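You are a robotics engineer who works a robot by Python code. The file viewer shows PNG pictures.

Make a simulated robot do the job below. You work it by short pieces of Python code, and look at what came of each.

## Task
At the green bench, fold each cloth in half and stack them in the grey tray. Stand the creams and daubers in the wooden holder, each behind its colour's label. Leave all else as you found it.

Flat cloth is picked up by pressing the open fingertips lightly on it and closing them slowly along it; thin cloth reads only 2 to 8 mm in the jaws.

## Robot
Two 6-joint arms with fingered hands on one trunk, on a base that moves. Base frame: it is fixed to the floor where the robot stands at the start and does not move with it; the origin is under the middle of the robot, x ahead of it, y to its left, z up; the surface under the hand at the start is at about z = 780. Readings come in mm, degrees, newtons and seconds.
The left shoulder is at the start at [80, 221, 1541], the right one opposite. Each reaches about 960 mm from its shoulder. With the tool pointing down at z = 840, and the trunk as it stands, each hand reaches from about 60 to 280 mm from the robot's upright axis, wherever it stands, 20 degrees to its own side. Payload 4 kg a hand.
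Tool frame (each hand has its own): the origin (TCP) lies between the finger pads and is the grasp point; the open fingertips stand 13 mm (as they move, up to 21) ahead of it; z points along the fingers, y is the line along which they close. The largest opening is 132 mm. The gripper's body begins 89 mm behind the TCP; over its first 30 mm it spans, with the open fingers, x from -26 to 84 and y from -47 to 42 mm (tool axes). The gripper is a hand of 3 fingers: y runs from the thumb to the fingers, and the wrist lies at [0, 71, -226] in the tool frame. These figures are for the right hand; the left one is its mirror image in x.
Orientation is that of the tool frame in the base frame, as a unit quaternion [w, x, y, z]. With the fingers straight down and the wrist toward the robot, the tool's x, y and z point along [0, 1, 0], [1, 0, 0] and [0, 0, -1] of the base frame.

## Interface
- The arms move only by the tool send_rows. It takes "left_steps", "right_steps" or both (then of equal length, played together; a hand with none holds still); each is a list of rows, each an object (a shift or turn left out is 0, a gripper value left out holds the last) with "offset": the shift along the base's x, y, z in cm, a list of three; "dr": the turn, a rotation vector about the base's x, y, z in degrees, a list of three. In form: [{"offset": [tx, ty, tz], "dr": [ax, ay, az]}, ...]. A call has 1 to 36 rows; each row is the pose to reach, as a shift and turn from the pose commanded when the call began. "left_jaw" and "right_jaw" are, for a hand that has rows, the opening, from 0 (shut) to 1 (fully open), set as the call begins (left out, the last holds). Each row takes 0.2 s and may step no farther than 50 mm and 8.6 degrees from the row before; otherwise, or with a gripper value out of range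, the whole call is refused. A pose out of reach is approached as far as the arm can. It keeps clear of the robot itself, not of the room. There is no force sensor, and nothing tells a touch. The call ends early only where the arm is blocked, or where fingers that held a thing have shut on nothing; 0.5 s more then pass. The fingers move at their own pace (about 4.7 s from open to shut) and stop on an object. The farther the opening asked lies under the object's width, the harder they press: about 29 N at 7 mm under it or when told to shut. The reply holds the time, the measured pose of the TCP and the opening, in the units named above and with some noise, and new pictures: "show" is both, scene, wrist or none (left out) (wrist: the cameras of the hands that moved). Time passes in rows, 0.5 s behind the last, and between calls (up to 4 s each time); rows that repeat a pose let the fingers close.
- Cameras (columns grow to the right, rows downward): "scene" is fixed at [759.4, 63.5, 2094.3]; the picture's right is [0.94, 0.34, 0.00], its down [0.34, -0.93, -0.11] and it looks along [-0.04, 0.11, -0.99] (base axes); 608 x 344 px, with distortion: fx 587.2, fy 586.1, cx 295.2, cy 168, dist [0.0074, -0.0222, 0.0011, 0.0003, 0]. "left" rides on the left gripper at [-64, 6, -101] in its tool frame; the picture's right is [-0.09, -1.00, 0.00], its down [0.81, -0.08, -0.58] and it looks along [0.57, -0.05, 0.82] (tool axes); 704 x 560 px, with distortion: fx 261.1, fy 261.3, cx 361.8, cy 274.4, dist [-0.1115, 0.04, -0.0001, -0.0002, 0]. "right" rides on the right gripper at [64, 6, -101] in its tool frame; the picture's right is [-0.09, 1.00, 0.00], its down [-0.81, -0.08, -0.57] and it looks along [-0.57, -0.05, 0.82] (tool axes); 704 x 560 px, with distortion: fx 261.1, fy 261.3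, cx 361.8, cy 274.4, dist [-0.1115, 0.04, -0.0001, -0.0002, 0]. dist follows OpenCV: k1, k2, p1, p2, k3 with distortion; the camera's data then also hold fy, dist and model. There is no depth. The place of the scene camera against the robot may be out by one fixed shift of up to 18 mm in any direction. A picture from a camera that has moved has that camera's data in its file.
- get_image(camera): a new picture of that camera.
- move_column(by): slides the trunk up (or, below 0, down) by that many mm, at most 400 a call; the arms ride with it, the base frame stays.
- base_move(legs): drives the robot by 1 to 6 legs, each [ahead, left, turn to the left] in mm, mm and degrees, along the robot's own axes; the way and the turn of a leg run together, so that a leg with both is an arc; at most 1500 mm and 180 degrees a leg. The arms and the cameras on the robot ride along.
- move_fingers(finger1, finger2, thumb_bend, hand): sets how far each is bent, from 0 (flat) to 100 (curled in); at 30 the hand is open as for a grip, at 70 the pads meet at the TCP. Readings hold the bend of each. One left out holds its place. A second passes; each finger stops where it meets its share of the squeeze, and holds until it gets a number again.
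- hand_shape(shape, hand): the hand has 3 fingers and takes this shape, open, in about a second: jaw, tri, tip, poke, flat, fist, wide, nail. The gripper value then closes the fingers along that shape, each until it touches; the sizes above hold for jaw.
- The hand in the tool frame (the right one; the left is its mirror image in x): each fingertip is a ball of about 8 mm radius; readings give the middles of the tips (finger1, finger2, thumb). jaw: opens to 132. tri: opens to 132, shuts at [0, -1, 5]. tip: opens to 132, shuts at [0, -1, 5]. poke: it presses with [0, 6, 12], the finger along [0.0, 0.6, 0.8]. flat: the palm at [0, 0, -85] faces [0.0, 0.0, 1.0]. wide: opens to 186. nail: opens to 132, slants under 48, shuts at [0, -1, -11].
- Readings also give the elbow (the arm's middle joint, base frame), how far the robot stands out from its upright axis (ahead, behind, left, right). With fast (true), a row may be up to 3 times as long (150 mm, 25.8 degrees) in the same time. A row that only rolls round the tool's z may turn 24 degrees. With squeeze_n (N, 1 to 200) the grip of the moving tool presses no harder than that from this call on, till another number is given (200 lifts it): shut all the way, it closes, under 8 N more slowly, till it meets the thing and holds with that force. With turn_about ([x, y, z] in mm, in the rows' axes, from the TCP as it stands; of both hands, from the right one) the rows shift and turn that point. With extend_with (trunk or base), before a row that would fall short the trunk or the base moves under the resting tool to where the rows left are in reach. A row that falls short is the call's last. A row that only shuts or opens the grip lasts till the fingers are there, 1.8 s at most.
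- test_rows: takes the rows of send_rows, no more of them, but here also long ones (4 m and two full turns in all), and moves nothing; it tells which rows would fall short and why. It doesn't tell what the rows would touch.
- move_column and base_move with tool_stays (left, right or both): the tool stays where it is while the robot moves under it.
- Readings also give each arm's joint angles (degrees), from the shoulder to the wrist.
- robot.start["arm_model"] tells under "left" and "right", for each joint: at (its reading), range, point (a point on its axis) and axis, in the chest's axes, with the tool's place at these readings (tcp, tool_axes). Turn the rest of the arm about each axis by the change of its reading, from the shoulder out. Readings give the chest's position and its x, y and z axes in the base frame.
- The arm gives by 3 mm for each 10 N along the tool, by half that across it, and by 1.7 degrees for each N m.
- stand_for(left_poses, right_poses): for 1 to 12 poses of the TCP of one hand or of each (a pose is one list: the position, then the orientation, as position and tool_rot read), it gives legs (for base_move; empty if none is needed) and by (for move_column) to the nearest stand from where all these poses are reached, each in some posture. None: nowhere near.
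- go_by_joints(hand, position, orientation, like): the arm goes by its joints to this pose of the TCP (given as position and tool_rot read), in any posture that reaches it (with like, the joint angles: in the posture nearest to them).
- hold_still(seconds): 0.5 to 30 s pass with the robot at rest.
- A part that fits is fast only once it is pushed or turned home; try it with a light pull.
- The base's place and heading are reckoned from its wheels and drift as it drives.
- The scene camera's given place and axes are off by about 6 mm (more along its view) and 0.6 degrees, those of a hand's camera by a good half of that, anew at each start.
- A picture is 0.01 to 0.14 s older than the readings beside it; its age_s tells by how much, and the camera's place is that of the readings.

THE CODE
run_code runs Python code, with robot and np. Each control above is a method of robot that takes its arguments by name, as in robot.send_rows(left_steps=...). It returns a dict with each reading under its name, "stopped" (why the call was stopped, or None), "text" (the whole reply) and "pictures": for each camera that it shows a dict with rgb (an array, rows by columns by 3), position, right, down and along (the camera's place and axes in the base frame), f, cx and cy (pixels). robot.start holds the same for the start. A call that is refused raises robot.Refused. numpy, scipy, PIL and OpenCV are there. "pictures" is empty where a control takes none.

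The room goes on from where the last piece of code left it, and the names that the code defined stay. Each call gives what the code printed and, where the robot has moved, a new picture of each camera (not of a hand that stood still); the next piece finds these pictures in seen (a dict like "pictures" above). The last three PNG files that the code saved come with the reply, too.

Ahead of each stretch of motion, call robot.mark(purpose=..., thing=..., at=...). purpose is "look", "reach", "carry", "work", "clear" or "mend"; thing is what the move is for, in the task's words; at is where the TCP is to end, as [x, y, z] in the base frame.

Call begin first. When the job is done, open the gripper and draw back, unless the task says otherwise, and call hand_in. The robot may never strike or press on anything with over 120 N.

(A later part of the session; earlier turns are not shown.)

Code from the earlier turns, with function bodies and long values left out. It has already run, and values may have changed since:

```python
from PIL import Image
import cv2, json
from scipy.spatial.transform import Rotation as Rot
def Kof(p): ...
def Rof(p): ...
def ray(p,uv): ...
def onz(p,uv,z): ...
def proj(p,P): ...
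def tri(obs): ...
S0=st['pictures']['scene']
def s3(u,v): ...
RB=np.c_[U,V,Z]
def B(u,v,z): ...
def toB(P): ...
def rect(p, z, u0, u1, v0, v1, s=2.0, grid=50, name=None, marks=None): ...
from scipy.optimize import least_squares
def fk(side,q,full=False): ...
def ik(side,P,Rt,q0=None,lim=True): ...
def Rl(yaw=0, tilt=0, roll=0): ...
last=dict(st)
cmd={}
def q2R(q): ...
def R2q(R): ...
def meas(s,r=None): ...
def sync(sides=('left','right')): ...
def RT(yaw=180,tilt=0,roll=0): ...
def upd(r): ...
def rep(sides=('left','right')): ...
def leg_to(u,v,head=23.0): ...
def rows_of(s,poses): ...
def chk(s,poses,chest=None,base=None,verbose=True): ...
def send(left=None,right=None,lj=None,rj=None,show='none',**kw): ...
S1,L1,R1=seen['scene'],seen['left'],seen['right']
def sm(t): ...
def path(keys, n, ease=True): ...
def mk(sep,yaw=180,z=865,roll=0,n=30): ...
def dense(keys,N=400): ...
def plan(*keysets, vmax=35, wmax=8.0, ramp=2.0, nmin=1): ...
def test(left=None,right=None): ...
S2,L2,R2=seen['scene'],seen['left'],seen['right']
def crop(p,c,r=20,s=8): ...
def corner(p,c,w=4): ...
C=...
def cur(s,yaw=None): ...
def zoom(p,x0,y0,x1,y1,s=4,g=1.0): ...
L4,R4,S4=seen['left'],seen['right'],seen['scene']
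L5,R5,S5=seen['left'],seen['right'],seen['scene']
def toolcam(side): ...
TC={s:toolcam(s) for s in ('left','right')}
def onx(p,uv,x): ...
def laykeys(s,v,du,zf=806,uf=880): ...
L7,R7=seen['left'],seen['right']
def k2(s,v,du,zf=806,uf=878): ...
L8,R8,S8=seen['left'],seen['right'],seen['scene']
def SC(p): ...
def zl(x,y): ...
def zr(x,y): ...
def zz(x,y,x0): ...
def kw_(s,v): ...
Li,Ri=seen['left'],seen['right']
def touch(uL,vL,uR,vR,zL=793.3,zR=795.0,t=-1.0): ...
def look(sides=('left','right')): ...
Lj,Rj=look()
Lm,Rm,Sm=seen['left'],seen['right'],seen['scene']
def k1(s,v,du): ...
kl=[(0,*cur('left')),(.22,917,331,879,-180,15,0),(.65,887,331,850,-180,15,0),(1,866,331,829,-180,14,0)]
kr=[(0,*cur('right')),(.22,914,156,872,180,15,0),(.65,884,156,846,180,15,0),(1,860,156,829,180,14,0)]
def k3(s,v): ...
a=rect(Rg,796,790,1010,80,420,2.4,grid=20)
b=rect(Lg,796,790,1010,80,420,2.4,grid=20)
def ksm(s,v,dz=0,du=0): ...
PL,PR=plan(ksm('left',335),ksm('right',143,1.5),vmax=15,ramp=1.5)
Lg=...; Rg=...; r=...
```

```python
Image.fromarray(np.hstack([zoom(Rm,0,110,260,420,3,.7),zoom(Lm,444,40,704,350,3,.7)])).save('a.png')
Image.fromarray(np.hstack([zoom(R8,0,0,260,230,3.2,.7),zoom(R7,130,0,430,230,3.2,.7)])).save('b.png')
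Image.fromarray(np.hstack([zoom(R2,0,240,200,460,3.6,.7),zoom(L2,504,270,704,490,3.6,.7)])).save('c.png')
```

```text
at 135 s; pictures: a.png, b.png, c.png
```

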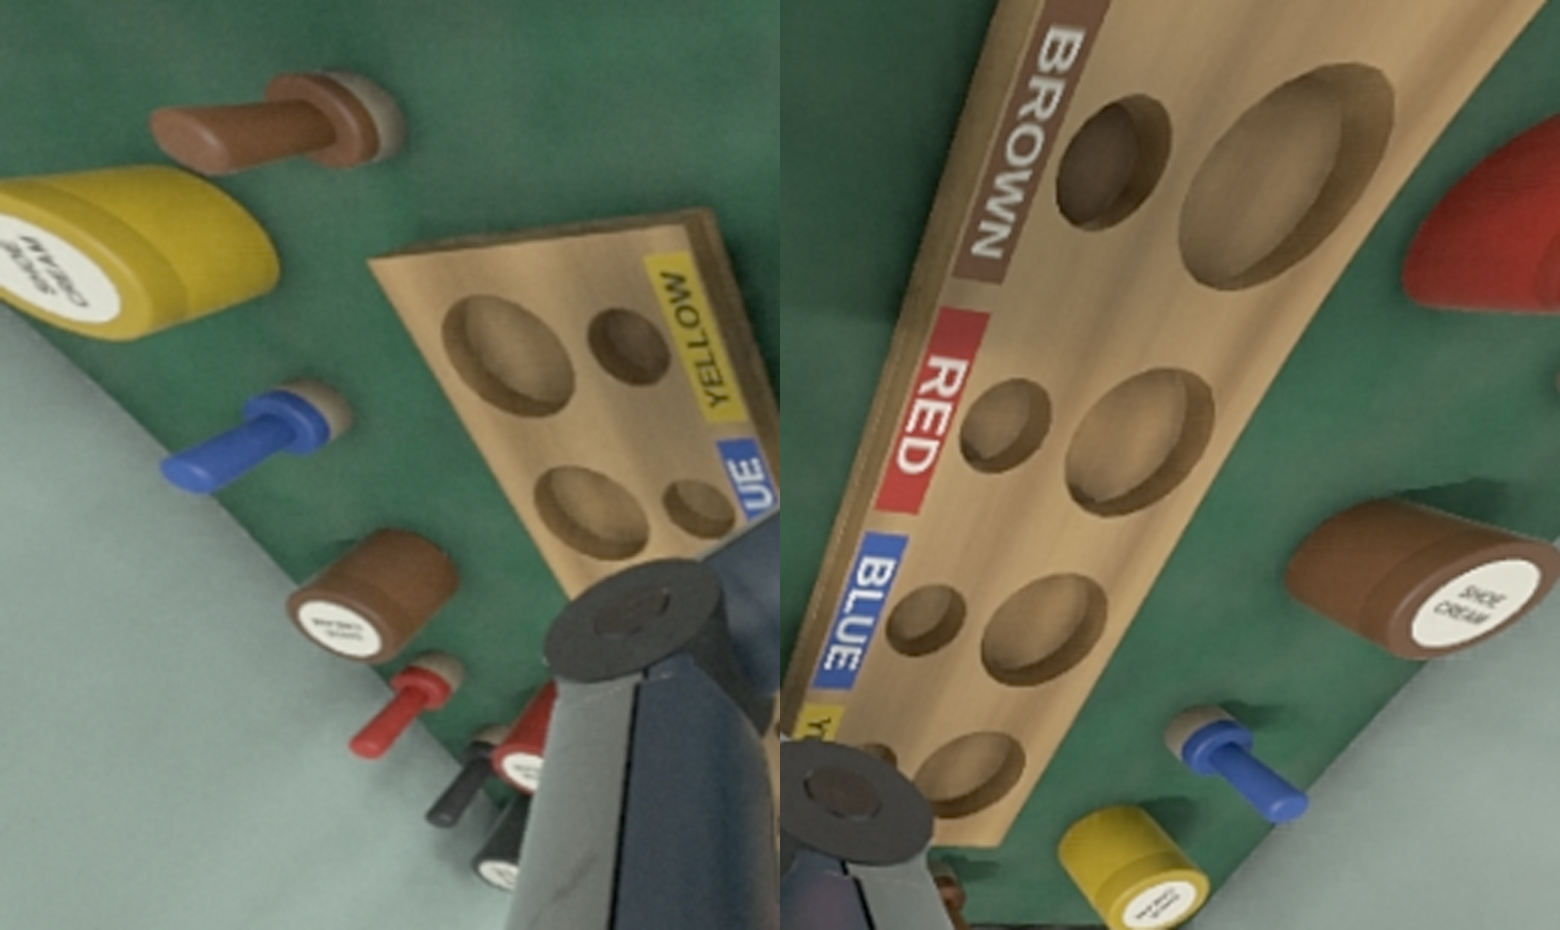

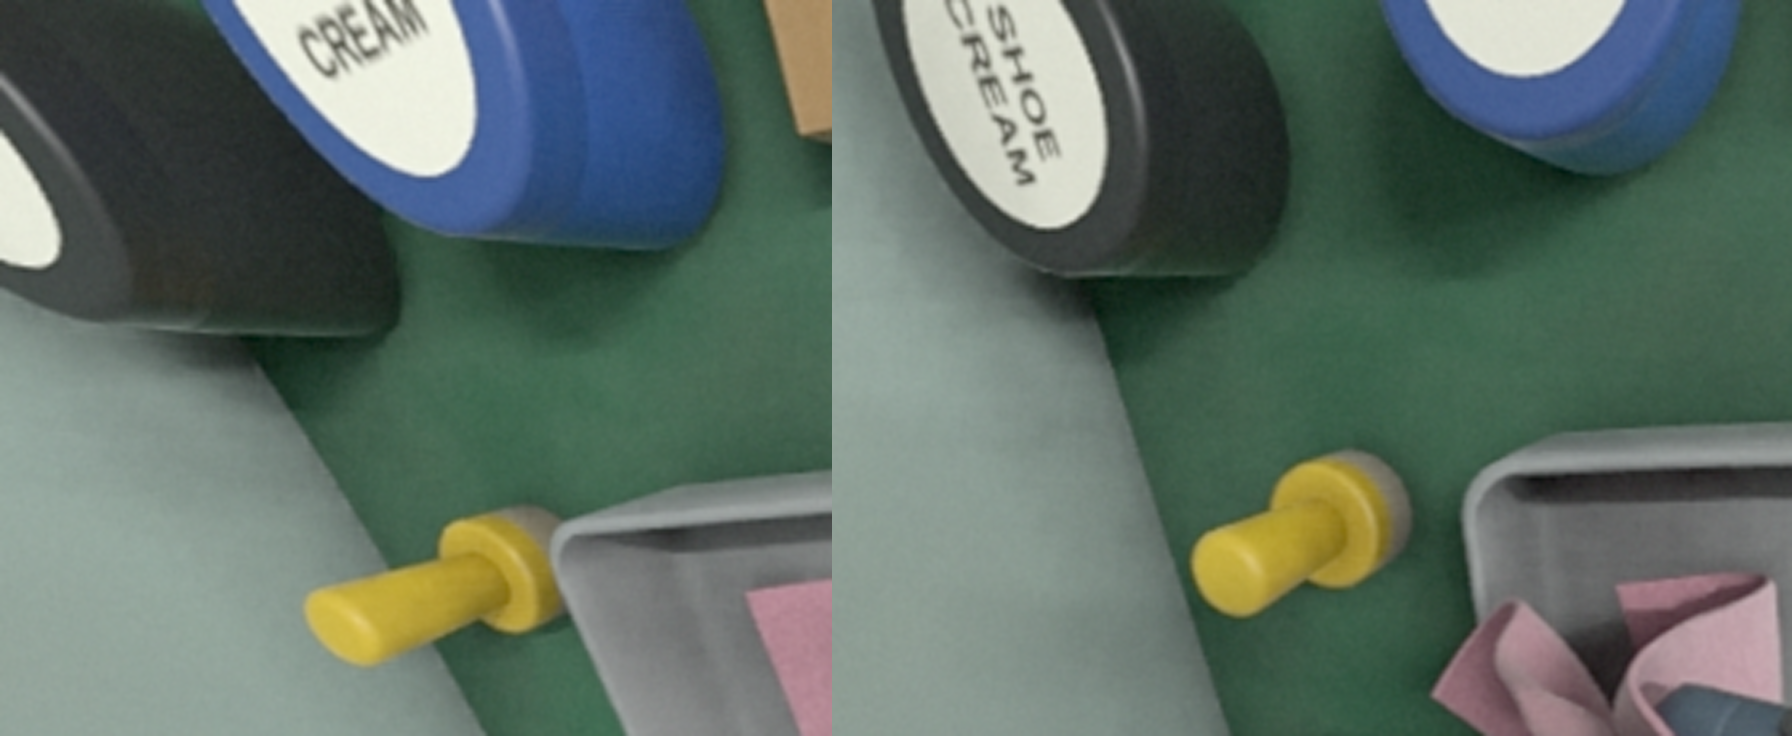

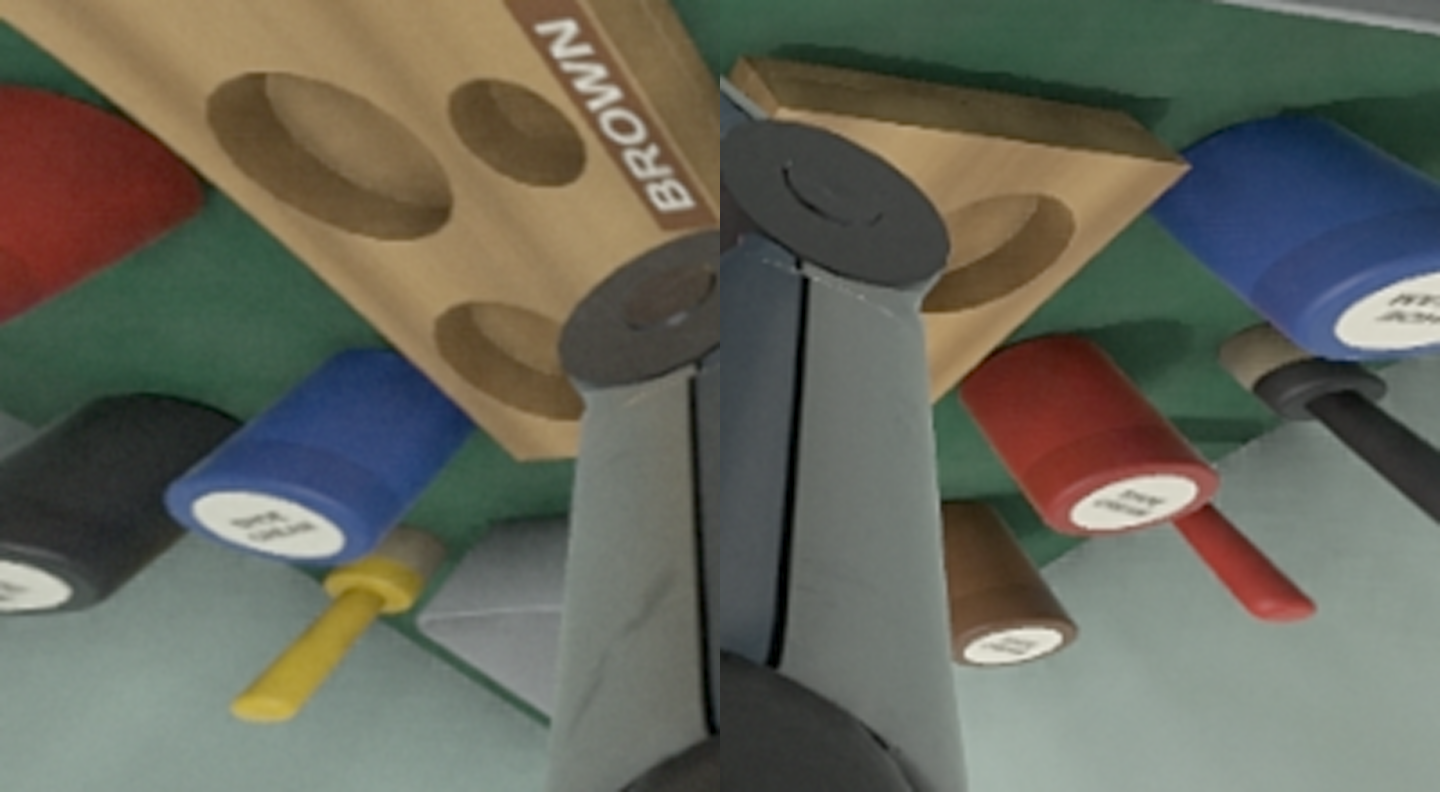

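```python
from scipy.ndimage import map_coordinates
def corr(p,d):
    R=Rof(p);q=dict(p);q['position']=np.array(p['position'],float)+R.T@d[:3]
    Rn=Rot.from_rotvec(np.radians(d[3:])).as_matrix()@R
    q['right'],q['down'],q['along']=Rn;return q
def fproj(p,P):
    c=(np.asarray(P,float)-p['position'])@Rof(p).T
    x=c[...,0]/c[...,2];y=c[...,1]/c[...,2];r2=x*x+y*y;k=p['dist'];f=1+k[0]*r2+k[1]*r2*r2
    return np.stack([p['f']*(x*f+2*k[2]*x*y+k[3]*(r2+2*x*x))+p['cx'],p['fy']*(y*f+k[2]*(r2+2*y*y)+2*k[3]*x*y)+p['cy']],-1)
def circ(u,v,z,r,a): return np.stack([u+r*np.cos(a),v+r*np.sin(a),z+0*a],-1)@RB.T
def samp(p,xy):
    im=p['rgb'].astype(np.float32)
    return np.stack([map_coordinates(im[...,c],[xy[...,1],xy[...,0]],order=1,mode='nearest') for c in range(3)],-1)
def edges(p,u,v,z,r,kind,w=3.0,n=40):
    a=np.arange(n)*2*np.pi/n;x=fproj(p,circ(u,v,z,r,a));t=fproj(p,circ(u,v,z,r,a+.01))-x
    nn=np.stack([t[:,1],-t[:,0]],-1);nn/=np.linalg.norm(nn,axis=1)[:,None]
    o=fproj(p,circ(u,v,z,r+1,a))-x;nn*=np.sign((o*nn).sum(1))[:,None]
    s=np.arange(-w-1.5,w+1.51,.25);pr=samp(p,x[:,None]+s[None,:,None]*nn[:,None]);L=pr.mean(-1)
    g=(L[:,6:]-L[:,:-6]);sg=s[3:-3]
    H,W=p['rgb'].shape[:2];ok=(x[:,0]>6)&(x[:,0]<W-7)&(x[:,1]>6)&(x[:,1]<H-7)
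    ok&=((circ(u,v,z,r,a)-p['position'])@p['along'])>20
    if kind=='hole':
        out=pr[:,-1];inn=pr[:,0];ok&=(out[:,0]>1.35*out[:,2])&(out[:,0]>70)&(out[:,0]>1.08*out[:,1])&(inn[:,0]>1.25*inn[:,2]);th=6
    else:
        g=-g;inn=pr[:,0];ok&=(pr.min(-1).max(1)>130);th=30
    i=g.argmax(1);m=g.max(1);ok&=(m>th)&(i>1)&(i<g.shape[1]-2)
    e=np.zeros(n)
    for j in np.where(ok)[0]:
        lo,hi=max(0,i[j]-4),i[j]+5;ww=np.clip(g[j,lo:hi]-.6*m[j],0,None);e[j]=(sg[lo:hi]*ww).sum()/ww.sum()
    return a[ok],(x+e[:,None]*nn)[ok],nn[ok]
COL=['black','brown','red','blue','yellow']
# first guesses
def zc(x,y,x0,y0,s,off=0): return (x0+(x-off+.5)/s-.5,y0+(y+.5)/s-.5)
sj={'black':(730,272),'blue':(525,298),'red':(565,526),'brown':(679,770),'yellow':(664,1157)}
sj={k:zc(*v,300,40,5) for k,v in sj.items()}
print(toB(tri([(SC(S0),sj['blue']),(R2,zc(268,526,0,240,3.6))])[0]),toB(tri([(SC(S0),sj['brown']),(Lm,zc(1475,602,444,40,3,780))])[0]),toB(tri([(Rm,zc(338,627,0,110,3)),(Lm,zc(1475,602,444,40,3,780))])[0]))
print('daubtop',toB(tri([(Rm,zc(188,472,0,110,3)),(Lm,zc(1288,804,444,40,3,780))])[0]),toB(tri([(R7,zc(1226,572,130,0,3.2,832)),(R8,zc(342,626,0,0,3.2))])[0]))
print('hole',toB(tri([(Rm,zc(508,356,0,110,3)),(Lm,zc(968,775,444,40,3,780))])[0]),toB(tri([(Rm,zc(698,508,0,110,3)),(Lm,zc(926,620,444,40,3,780))])[0]))
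for k,v in sj.items(): print(k,toB(onz(SC(S0),v,840)))
for v in ((333,384),(344,547),(358,712),(369,880),(382,1048),(220,390),(266,1055)): print(toB(onz(SC(S0),zc(*v,300,40,5),800)))
```

```text
[965.6  28.6 826.5] [1013.8 -180.4  825.5] [1021.  -183.9  820.7]
daubtop [1005.5 -276.9  830.9] [1034.9  109.4  835.1]
hole [ 880.5 -298.1  795.7] [ 829.4 -222.6  795.8]
black [1051.    36.4  840. ]
blue [960.9  29.7 840. ]
red [970.5 -71.6 840. ]
brown [1010.9 -179.6  840. ]
yellow [ 991.1 -342.2  840. ]
[880.2   4.1 800. ]
[880.  -69.9 800. ]
[ 881. -144.  800.]
[ 880.6 -218.3  800. ]
[ 881.1 -291.6  800. ]
[829.4   4.1 800. ]
[ 830.4 -291.9  800. ]
at 135 s; pictures: none, as the robot has not moved
```

```python
views=[('right',R1,0),('right',R2,0),('right',R4,0),('right',R5,0),('left',L2,0),('left',L4,0),('left',L5,0),('left',Li,1),('right',Ri,1),('left',Lm,1),('right',Rm,1),('left',Lj,1),('right',Rj,1)]
G=dict(p=74.5,d=51.,Rl=25.3,Rs=15.3,zt=796.,zj=824.,rj=16.5)
J0={k:toB(onz(SC(S0),v,824))[:2]+np.array([1,-2]) for k,v in sj.items()}
# holder frame: origin at the red large hole
JL={k:J0[k]-np.array([881,-146.]) for k in COL}
def pack(G,JL,poses,cams): return np.r_[[G[k] for k in G],np.concatenate([JL[k] for k in COL]),np.concatenate(poses),cams['left'],cams['right']]
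def unpack(x,ns):
    g={k:x[i] for i,k in enumerate(G)};n=len(G);jl={k:x[n+2*i:n+2*i+2] for i,k in enumerate(COL)};n+=10
    po=[x[n+3*i:n+3*i+3] for i in range(ns)];n+=3*ns
    return g,jl,po,{'left':x[n:n+6],'right':x[n+6:n+12]}
def H2B(po,a,b):
    t=np.radians(po[2]);return po[0]+a*np.cos(t)-b*np.sin(t),po[1]+a*np.sin(t)+b*np.cos(t)
def circles(g,jl,po):
    o=[]
    for i in range(5):
        o.append((*H2B(po,0,(2-i)*g['p']),g['zt'],g['Rl'],'hole'));o.append((*H2B(po,-g['d'],(2-i)*g['p']),g['zt'],g['Rs'],'hole'))
    for k in COL: o.append((*H2B(po,*jl[k]),g['zj'],g['rj'],'lid'))
    return o
def fit(x,views,ns,ws=(4,3,2,1.5),skip=()):
    for w in ws:
        g,jl,po,cams=unpack(x,ns);obs=[]
        for vi,(s,p,k) in enumerate(views):
            pc=corr(p,cams[s])
            for ci,c in enumerate(circles(g,jl,po[k])):
                if ci in skip: continue
                a,xy,nn=edges(pc,*c,w=w)
                if len(a)>=10: obs.append((vi,ci,a,xy,nn))
        def f(x):
            g,jl,po,cams=unpack(x,ns);pcs=[corr(p,cams[s]) for s,p,k in views];cs=[circles(g,jl,q) for q in po]
            r=[((fproj(pcs[vi],circ(*cs[views[vi][2]][ci][:4],a))-xy)*nn).sum(1) for vi,ci,a,xy,nn in obs]
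            pri=np.r_[cams['left']/[2,2,2,.35,.35,.35],cams['right']/[2,2,2,.35,.35,.35]]*1.0
            return np.r_[np.concatenate(r),pri]
        r=least_squares(f,x,loss='soft_l1',f_scale=.5);x=r.x
        print(w,len(obs),len(r.fun),np.median(np.abs(r.fun)))
    return x,obs
x=pack(G,JL,[np.array([881,-146,0.]),np.array([880,-147,0.])],{'left':np.zeros(6),'right':np.zeros(6)})
x,obs=fit(x,views,2)
g,jl,po,cams=unpack(x,2)
np.set_printoptions(precision=2);print({k:round(v,2) for k,v in g.items()},jl,po,cams)
def overlay(p,cs,box=None,s=2):
    box=box or (0,0,p['rgb'].shape[1],p['rgb'].shape[0]);o=zoom(p,*box,s,.75).copy()
    for c in cs:
        P=circ(*c[:4],np.linspace(0,2*np.pi,40))
        if ((P-p['position'])@p['along']).min()<20: continue
        xy=(fproj(p,P)-box[:2]+.5)*s-.5
        if np.abs(xy).max()<1e4:
            for q in xy: cv2.circle(o,(int(round(q[0])),int(round(q[1]))),1,(0,255,255),-1)
    return o
Image.fromarray(np.hstack([overlay(corr(R5,cams['right']),circles(g,jl,po[0]),(0,0,300,400),2.6),overlay(corr(Lm,cams['left']),circles(g,jl,po[1]),(404,0,704,400),2.6)])).save('a.png')
```

```text
4 83 2232 0.252851459351245
3 101 3181 0.13531008432326228
2 101 3217 0.1337634186357074
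1.5 102 3243 0.1352766428934915
{'p': np.float64(73.57), 'd': np.float64(50.82), 'Rl': np.float64(25.53), 'Rs': np.float64(15.61), 'zt': np.float64(805.29), 'zj': np.float64(831.67), 'rj': np.float64(17.12)} {'black': array([173.87, 181.53]), 'brown': array([133.13, -35.35]), 'red': array([92.26, 73.11]), 'blue': array([ 83.82, 174.66]), 'yellow': array([ 112.98, -198.76])} [array([ 878.87, -149.98,   -0.4 ]), array([ 878.25, -150.91,   -0.48])] {'left': array([ 4.4 ,  5.33, -0.06,  0.04,  0.24, -0.15]), 'right': array([ 0.76,  2.65, -3.18,  0.01,  0.07,  0.1 ])}
at 135 s; pictures: a.png
```

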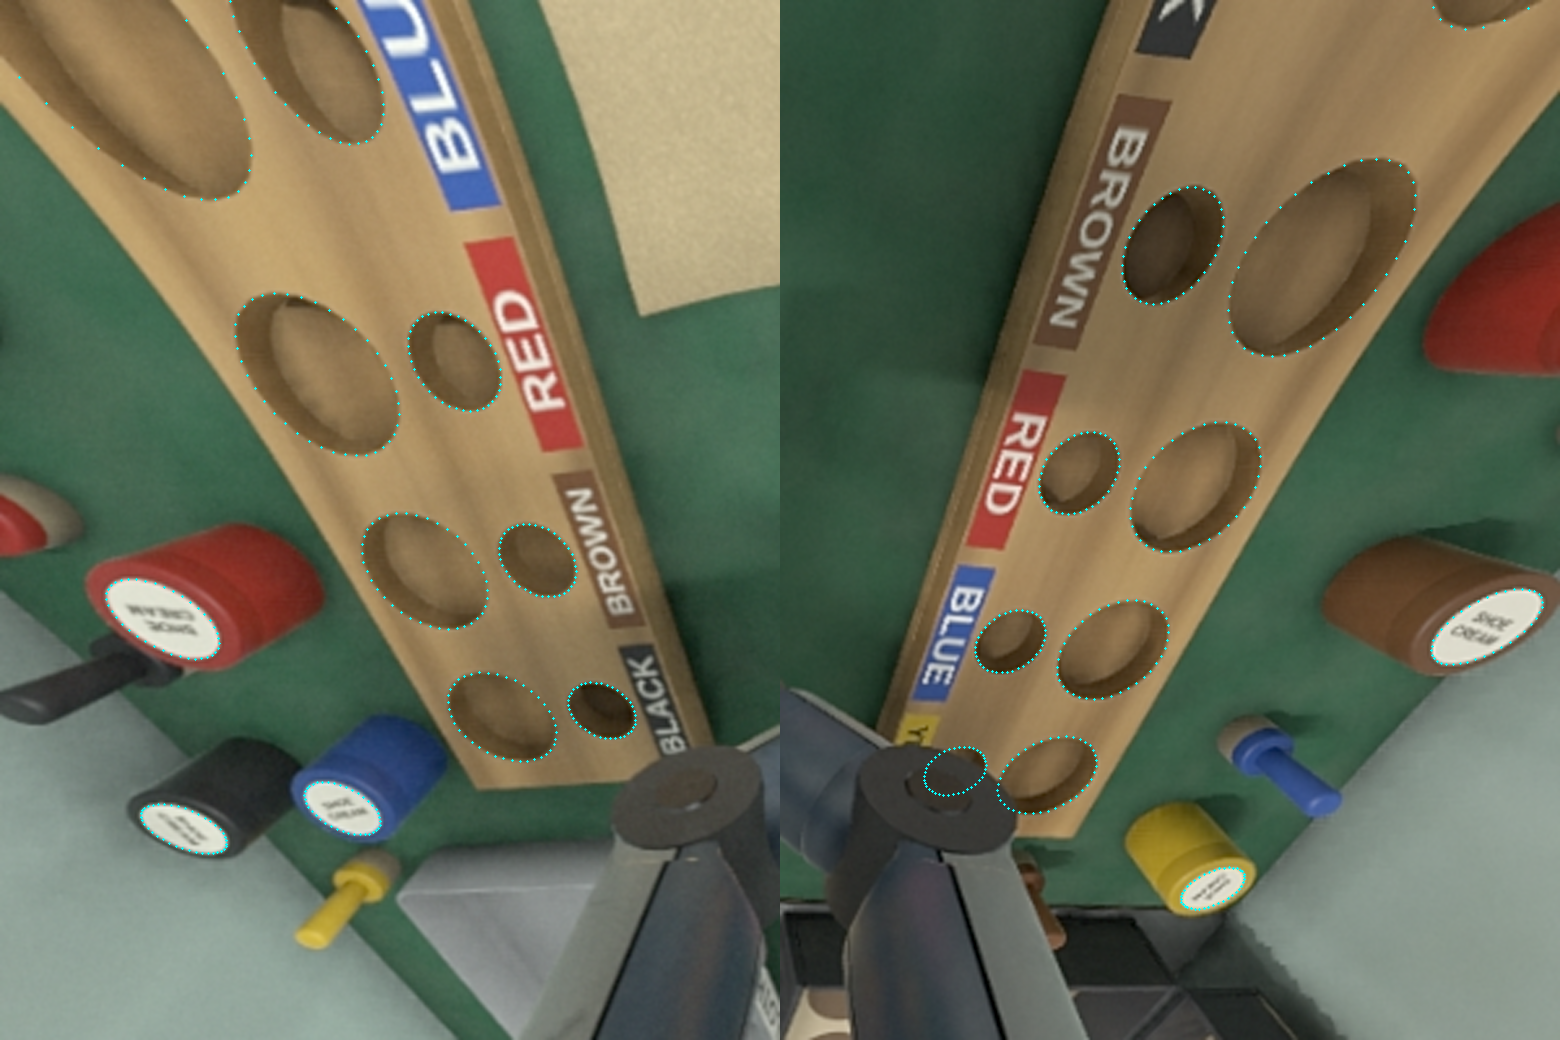

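```python
for k,(a,b) in C.items():
    a=corner(R2,a,3);b=corner(L2,b,3);X,e=tri([(corr(R2,cams['right']),a),(corr(L2,cams['left']),b)]);print(k,toB(X),np.round(e,2))
def balloutline(p,c,r=8.):
    d=c-p['position'];D=np.linalg.norm(d);d/=D;e1=np.cross(d,[0,1,0.]);e1/=np.linalg.norm(e1);e2=np.cross(d,e1)
    a=np.linspace(0,2*np.pi,40)[:,None];rr=r*np.sqrt(1-(r/D)**2)
    return fproj(p,c-d*r*r/D+rr*(np.cos(a)*e1+np.sin(a)*e2))
tiles=[]
for s,p,tips in (('left',L2,[[-11.9,34.5,5.0],[12.1,34.1,4.8],[-0.2,-35.2,4.0]]),('right',R2,[[11.7,34.3,4.9],[-11.9,33.9,5.4],[0.3,-35.1,4.1]])):
    box=(250,190,470,310);o=zoom(p,*box,7,.7).copy()
    for col,pc in (((255,255,0),TC[s]),((0,255,255),corr(TC[s],cams[s]))):
        for t in tips:
            for q in (balloutline(pc,np.array(t))-box[:2]+.5)*7-.5: cv2.circle(o,(int(q[0]),int(q[1])),2,col,-1)
    tiles.append(o)
Image.fromarray(np.vstack(tiles)).save('a.png')
```

```text
pFR [ 762.65 -126.63  784.67] [0.14 0.14]
pFL [768.33 121.73 786.25] [0.11 0.11]
tFL [ 766.45 -154.79  784.92] [0.11 0.11]
wFR [764.64 150.03 785.49] [0.16 0.16]
tNL [ 515.59 -146.52  785.19] [0.21 0.21]
at 135 s; pictures: a.png
```

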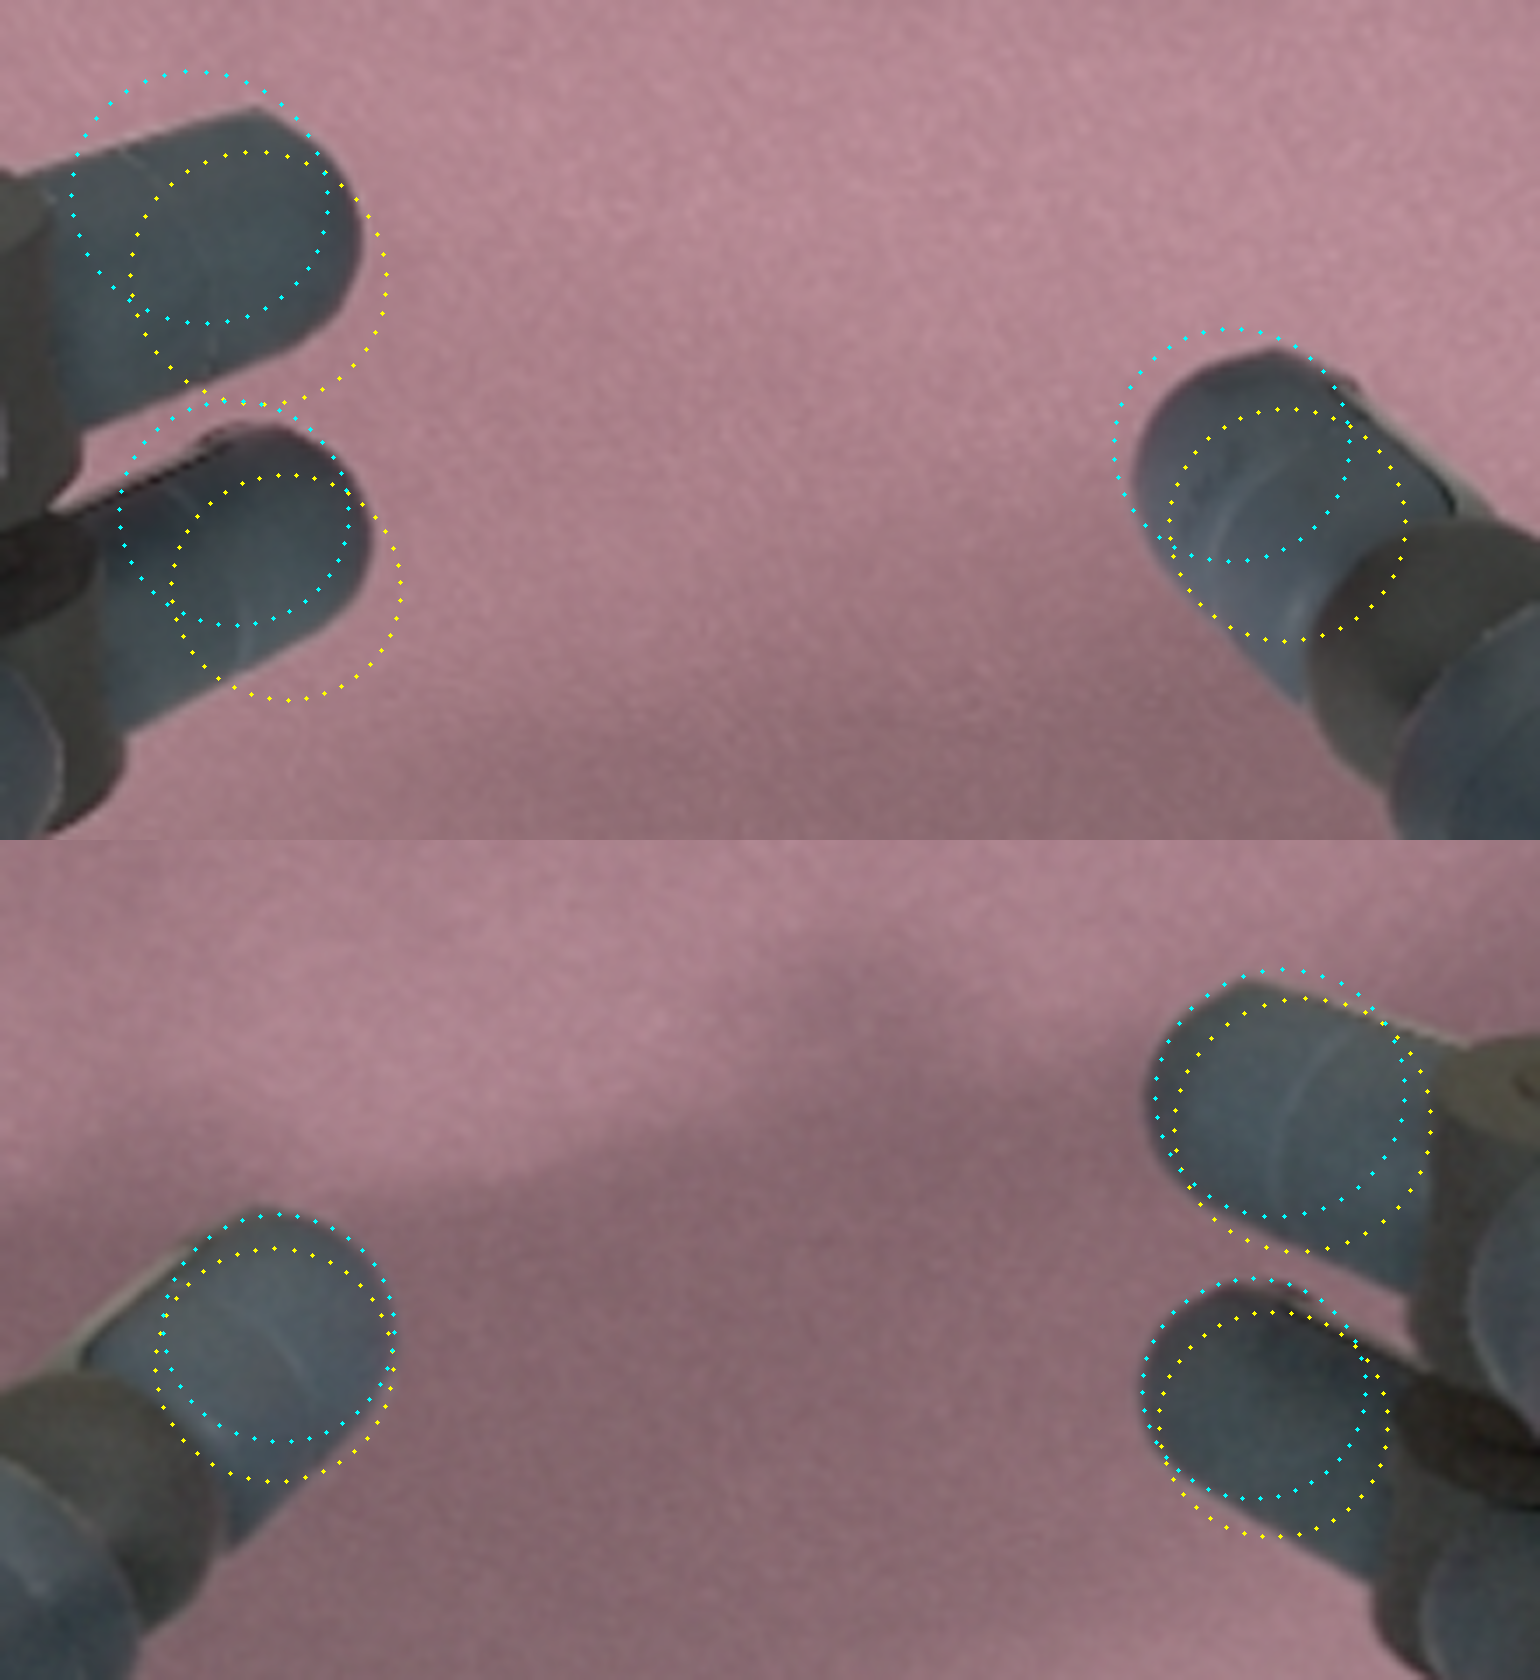

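```python
CAM={'right':cams['right'].copy(),'left':np.r_[2.4,3.6,-0.5,cams['left'][3:]]}
def CR(p,s): return corr(p,CAM[s])
Lq=corr(Lm,cams['left']);Rq=CR(Rm,'right')
print('blue top',toB(tri([(Rq,zc(188,472,0,110,3)),(Lq,zc(1288,804,444,40,3,780))])[0]))
print('yellow top',toB(tri([(CR(R7,'right'),zc(1226,572,130,0,3.2,832)),(CR(R8,'right'),zc(342,626,0,0,3.2))])[0]))
ZD=839
D0={'brown':toB(onz(Rq,zc(178,140,0,110,3),ZD)),'blue':toB(onz(Rq,zc(188,472,0,110,3),ZD)),'red':toB(onz(Rq,zc(368,746,0,110,3),ZD)),'black':toB(onz(Rq,zc(443,817,0,110,3),ZD)),'yellow':toB(onz(CR(R7,'right'),zc(1226,572,130,0,3.2,832),ZD))}
print(D0)
sd={'yellow':(670,98),'black':(728,447),'red':(741,592),'blue':(673,990),'brown':(461,1248)}
for k,v in sd.items(): print(k,toB(onz(SC(S0),zc(*v,300,40,5),ZD)))
JP={k:np.array(H2B(po[1],*jl[k])) for k in COL};print(JP)
def jarc(u,v,zb=782,R=23): return [(u,v,zb,R-.5),(u,v,zb+49,R)]
def dauc(u,v,zb=782): return [(u,v,zb,12),(u,v,zb+21,13),(u,v,zb+56,6.8)]
cs=sum([jarc(*JP[k]) for k in COL],[])+sum([dauc(*D0[k][:2]) for k in COL],[])
Image.fromarray(np.hstack([overlay(Rq,cs,(0,110,200,420),4),overlay(Lq,cs,(504,60,704,370),4)])).save('a.png')
Image.fromarray(np.hstack([overlay(CR(R8,'right'),dauc(*D0['yellow'][:2]),(80,140,200,230),7),overlay(CR(R7,'right'),dauc(*D0['yellow'][:2]),(220,120,340,210),7)])).save('b.png')
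```

```text
blue top [1000.12 -277.94  838.91]
yellow top [1032.79  109.69  839.85]
{'brown': array([ 905.87, -383.88,  839.  ]), 'blue': array([ 999.85, -278.02,  839.  ]), 'red': array([1044.8, -111.9,  839. ]), 'black': array([1043.4 ,  -47.78,  839.  ]), 'yellow': array([1033.5 ,  110.09,  839.  ])}
yellow [1031.52  116.03  839.  ]
black [1043.86  -40.7   839.  ]
red [1044.1  -104.28  839.  ]
blue [1000.84 -272.72  839.  ]
brown [ 903.08 -375.29  839.  ]
{'black': array([1053.63,   29.16]), 'brown': array([1011.08, -187.38]), 'red': array([971.11, -78.58]), 'blue': array([963.52,  23.04]), 'yellow': array([ 989.57, -350.61])}
at 135 s; pictures: a.png, b.png
```

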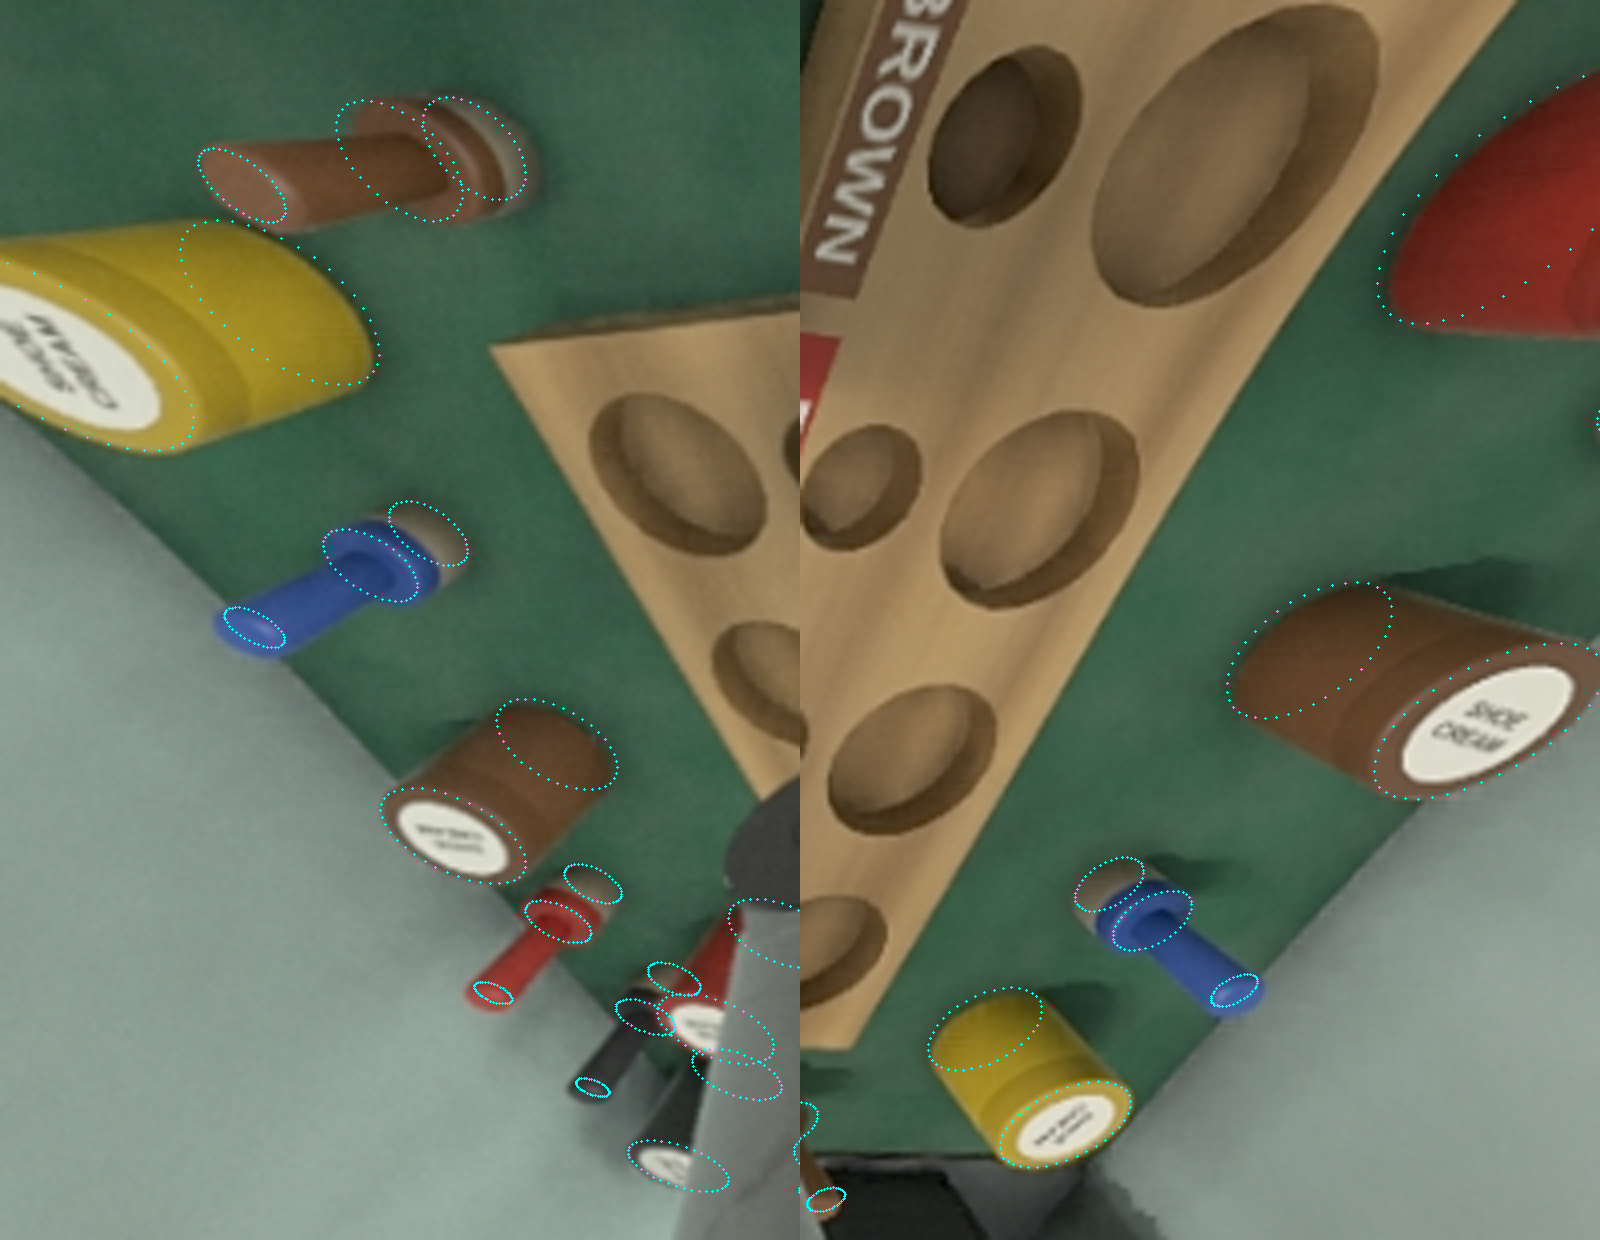

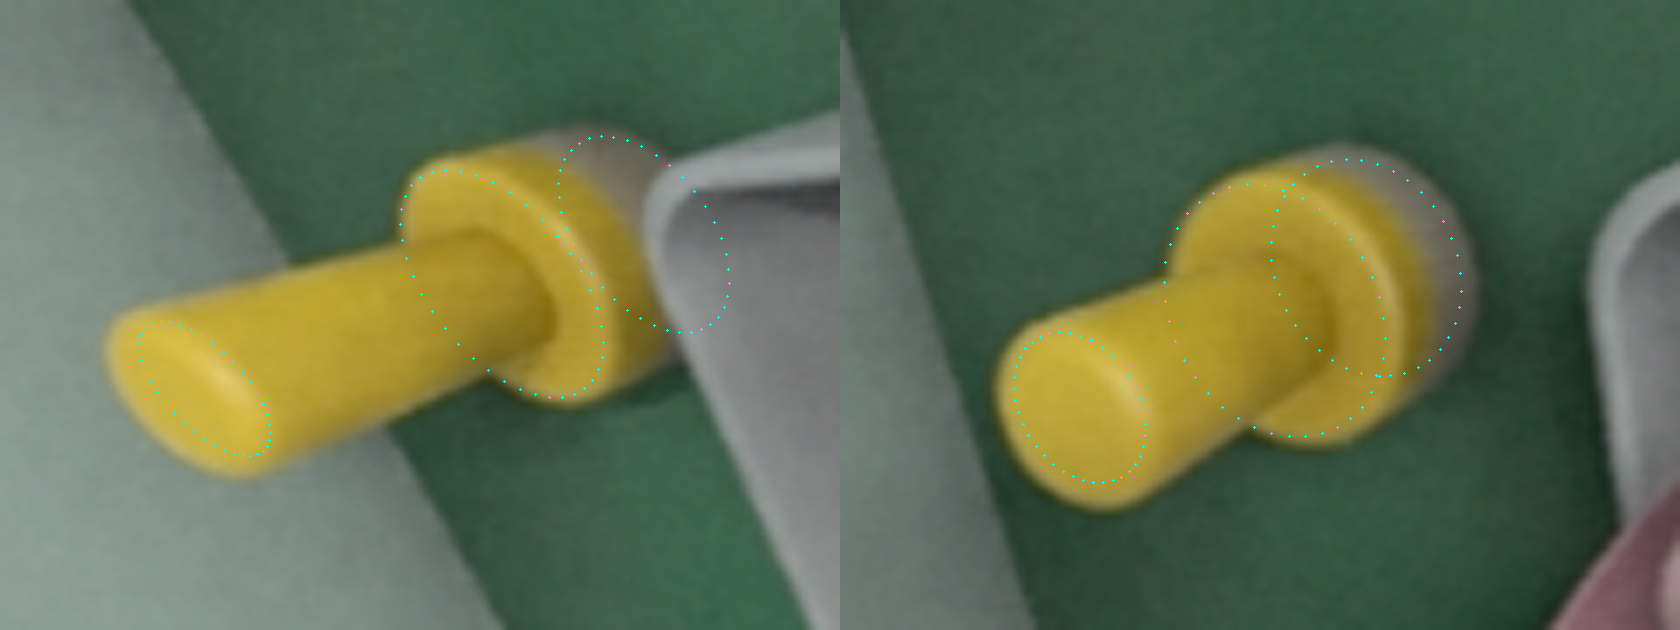

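```python
np.set_printoptions(precision=1)
def hole(col,big,po_=None):
    return np.array(H2B(po[1] if po_ is None else po_,0 if big else -g['d'],(2-COL.index(col))*g['p']))
DP={k:D0[k][:2] for k in COL}
def ikB(s,u,v,z,yaw,tilt,base,cz):
    sg=1 if s=='right' else -1
    return ik(s,np.array([u-base[0]-3,v-base[1],z-cz]),Rl(sg*yaw,tilt),[-15,30,0,70,-30,-60,-110])
jobs=[('left','black',1),('left','black',0),('left','blue',1),('left','yellow',0),('right','yellow',1),('right','blue',0),('right','brown',1),('right','red',0),('right','brown',0),('right','red',1)]
for base,cz in (((265,-90),1290),((265,-90),1240)):
    print(base,cz)
    for s,c,big in jobs:
        P=JP[c] if big else DP[c];H=hole(c,big);z=822 if big else 833;res=[]
        for yaw in (100,115,130):
            for tilt in (0,5,10,15,20,25):
                qs=[ikB(s,*a,zz_,yaw,tilt,base,cz) for a,zz_ in ((P,z),(H,z+60))]
                if max(e for q,e in qs)<.5 and qs[0][0][3]>24 and qs[1][0][5]>-110:
                    res.append((yaw,tilt,int(qs[0][0][3]),int(qs[1][0][5])));break
        print(' ',s,c,big,res)
```

```text
(265, -90) 1290
  left black 1 [(100, 15, 32, -108), (115, 10, 33, -102), (130, 5, 33, -97)]
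  left black 0 [(100, 25, 44, -107), (115, 15, 37, -104), (130, 5, 24, -102)]
  left blue 1 [(100, 25, 77, -108), (115, 0, 59, -107), (130, 0, 65, -101)]
  left yellow 0 [(115, 15, 60, -109), (130, 0, 46, -105)]
  right yellow 1 [(100, 5, 58, -108), (115, 0, 58, -103), (130, 0, 64, -96)]
  right blue 0 [(100, 20, 70, -107), (115, 5, 60, -108), (130, 0, 59, -104)]
  right brown 1 [(100, 20, 57, -109), (115, 5, 44, -108), (130, 0, 44, -102)]
  right red 0 [(100, 25, 38, -108), (115, 15, 29, -106), (130, 10, 31, -100)]
  right brown 0 [(115, 15, 96, -109), (130, 0, 88, -108)]
  right red 1 [(100, 15, 49, -109), (115, 0, 31, -109), (130, 0, 43, -101)]
(265, -90) 1240
  left black 1 [(100, 25, 57, -107), (115, 10, 44, -107), (130, 0, 32, -106)]
  left black 0 [(115, 15, 47, -109), (130, 5, 38, -108)]
  left blue 1 [(115, 15, 80, -108), (130, 0, 71, -106)]
  left yellow 0 [(130, 5, 60, -109)]
  right yellow 1 [(100, 15, 76, -107), (115, 0, 64, -108), (130, 0, 69, -102)]
  right blue 0 [(100, 25, 80, -109), (115, 15, 76, -107), (130, 5, 71, -107)]
  right brown 1 [(115, 15, 65, -107), (130, 0, 52, -107)]
  right red 0 [(115, 20, 48, -107), (130, 5, 31, -109)]
  right brown 0 [(115, 25, 106, -107), (130, 10, 100, -108)]
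  right red 1 [(100, 25, 66, -108), (115, 10, 57, -108), (130, 0, 52, -106)]
at 135 s; pictures: none, as the robot has not moved
```

```python
bu,bv=toB([*last['robot x, y, heading'][:2],0])[:2];du,dv=bu-265,bv+90
kl=[(0,*cur('left')),(.2,878,335,845,-180,3,0),(.5,895,352,905,-160,6,0),(1,1010+du,29+dv,945,-115,12,0)]
kr=[(0,*cur('right')),(.2,878,141,845,180,3,0),(.5,880,95,905,166,2,0),(1,965+du,-351+dv,945,130,0,0)]
PL,PR=plan(kl,kr,vmax=30,ramp=2)
chk('left',PL);chk('right',PR)
if test(PL,PR):
    robot.mark(purpose='reach',thing='black and yellow creams',at=[float(a) for a in B(990,-351,824)])
    r=send(PL,PR,lj=60/132,rj=60/132,show='both');rep()
    Lu,Ru,Su=r['pictures']['left'],r['pictures']['right'],r['pictures']['scene']
    Image.fromarray(Lu['rgb']).save('a.png');Image.fromarray(Ru['rgb']).save('b.png')
```

```text
left n 12 maxstep 28.4 7.8 ikerr 0.0 qmin [ -16.    27.7   67.7  -42.3  -88.9 -162.8] qmax [ -15.3   41.1   76.1  -11.8  -56.5 -102.6] end [ -15.6   41.1   67.7  -42.3  -88.9 -102.6]
right n 12 maxstep 28.4 6.4 ikerr 0.0 qmin [ -10.9   25.8   73.5  -30.5  -88.4 -167.5] qmax [  -1.5   35.2   83.    -8.7  -57.2 -134.7] end [  -1.5   35.2   80.2  -30.5  -88.4 -134.7]
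t 139.0 stopped None base [175.6 263.2] 23.2 chest z 1342.4
  left [920.7 381.5 944.8] err [ 0.  -0.7 -0.2] rot err [-0.   0.1  0.2] w 60.2 bend [52.0, 52.0, 52.0] q [ -15.9   40.5   69.3  -42.5  -89.7 -102.9]
  right [875.4   1.4 944.4] err [-0.2 -0.9 -0.6] rot err [ 0.1  0.  -0.1] w 59.5 bend [52.0, 52.0, 52.0] q [  -1.4   34.5   81.8  -30.3  -88.9 -135.1]
at 139 s; pictures: scene, right, left, a.png, b.png
```

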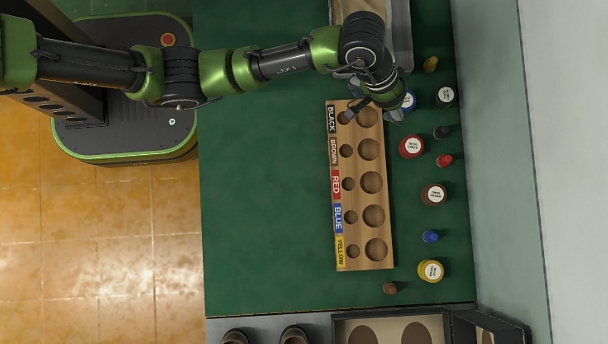

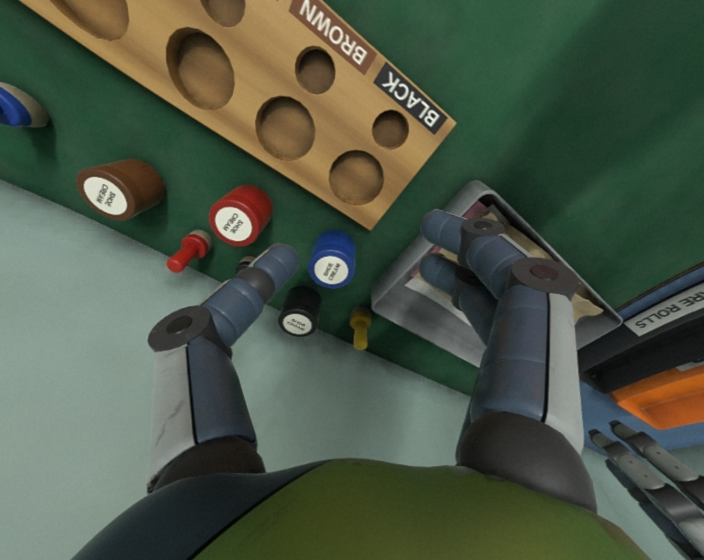

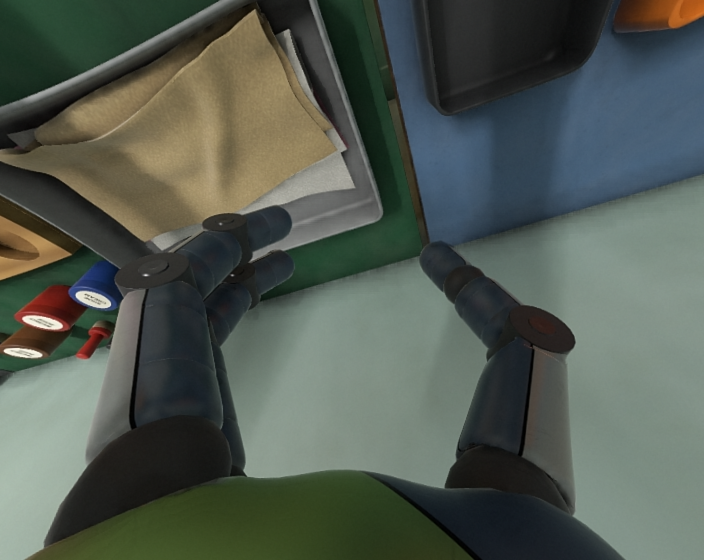

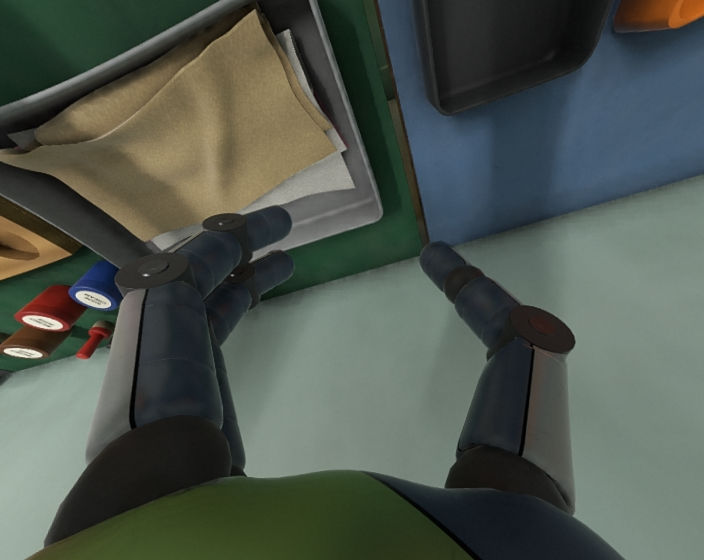

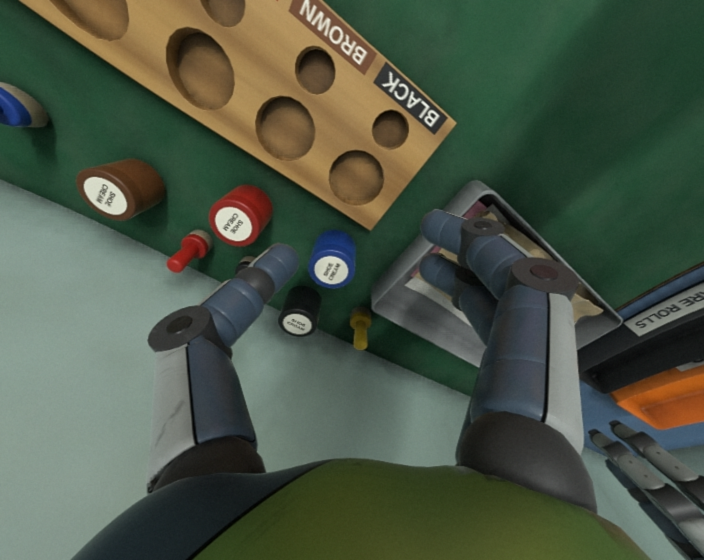

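```python
Lv,Rv=look();Sv=robot.get_image(camera='scene')['pictures']['scene']
Image.fromarray(zoom(Lv,0,0,400,300,4,.7)).save('a.png')
Image.fromarray(np.hstack([zoom(Rv,400,170,650,400,3.5,.6),zoom(Sv,320,0,435,115,7,.6)])).save('b.png')
rect(CR(Lv,'left'),800,780,1010,60,420,3.5,grid=20,name='c.png');
```

```text
at 139 s; pictures: a.png, b.png, c.png
```

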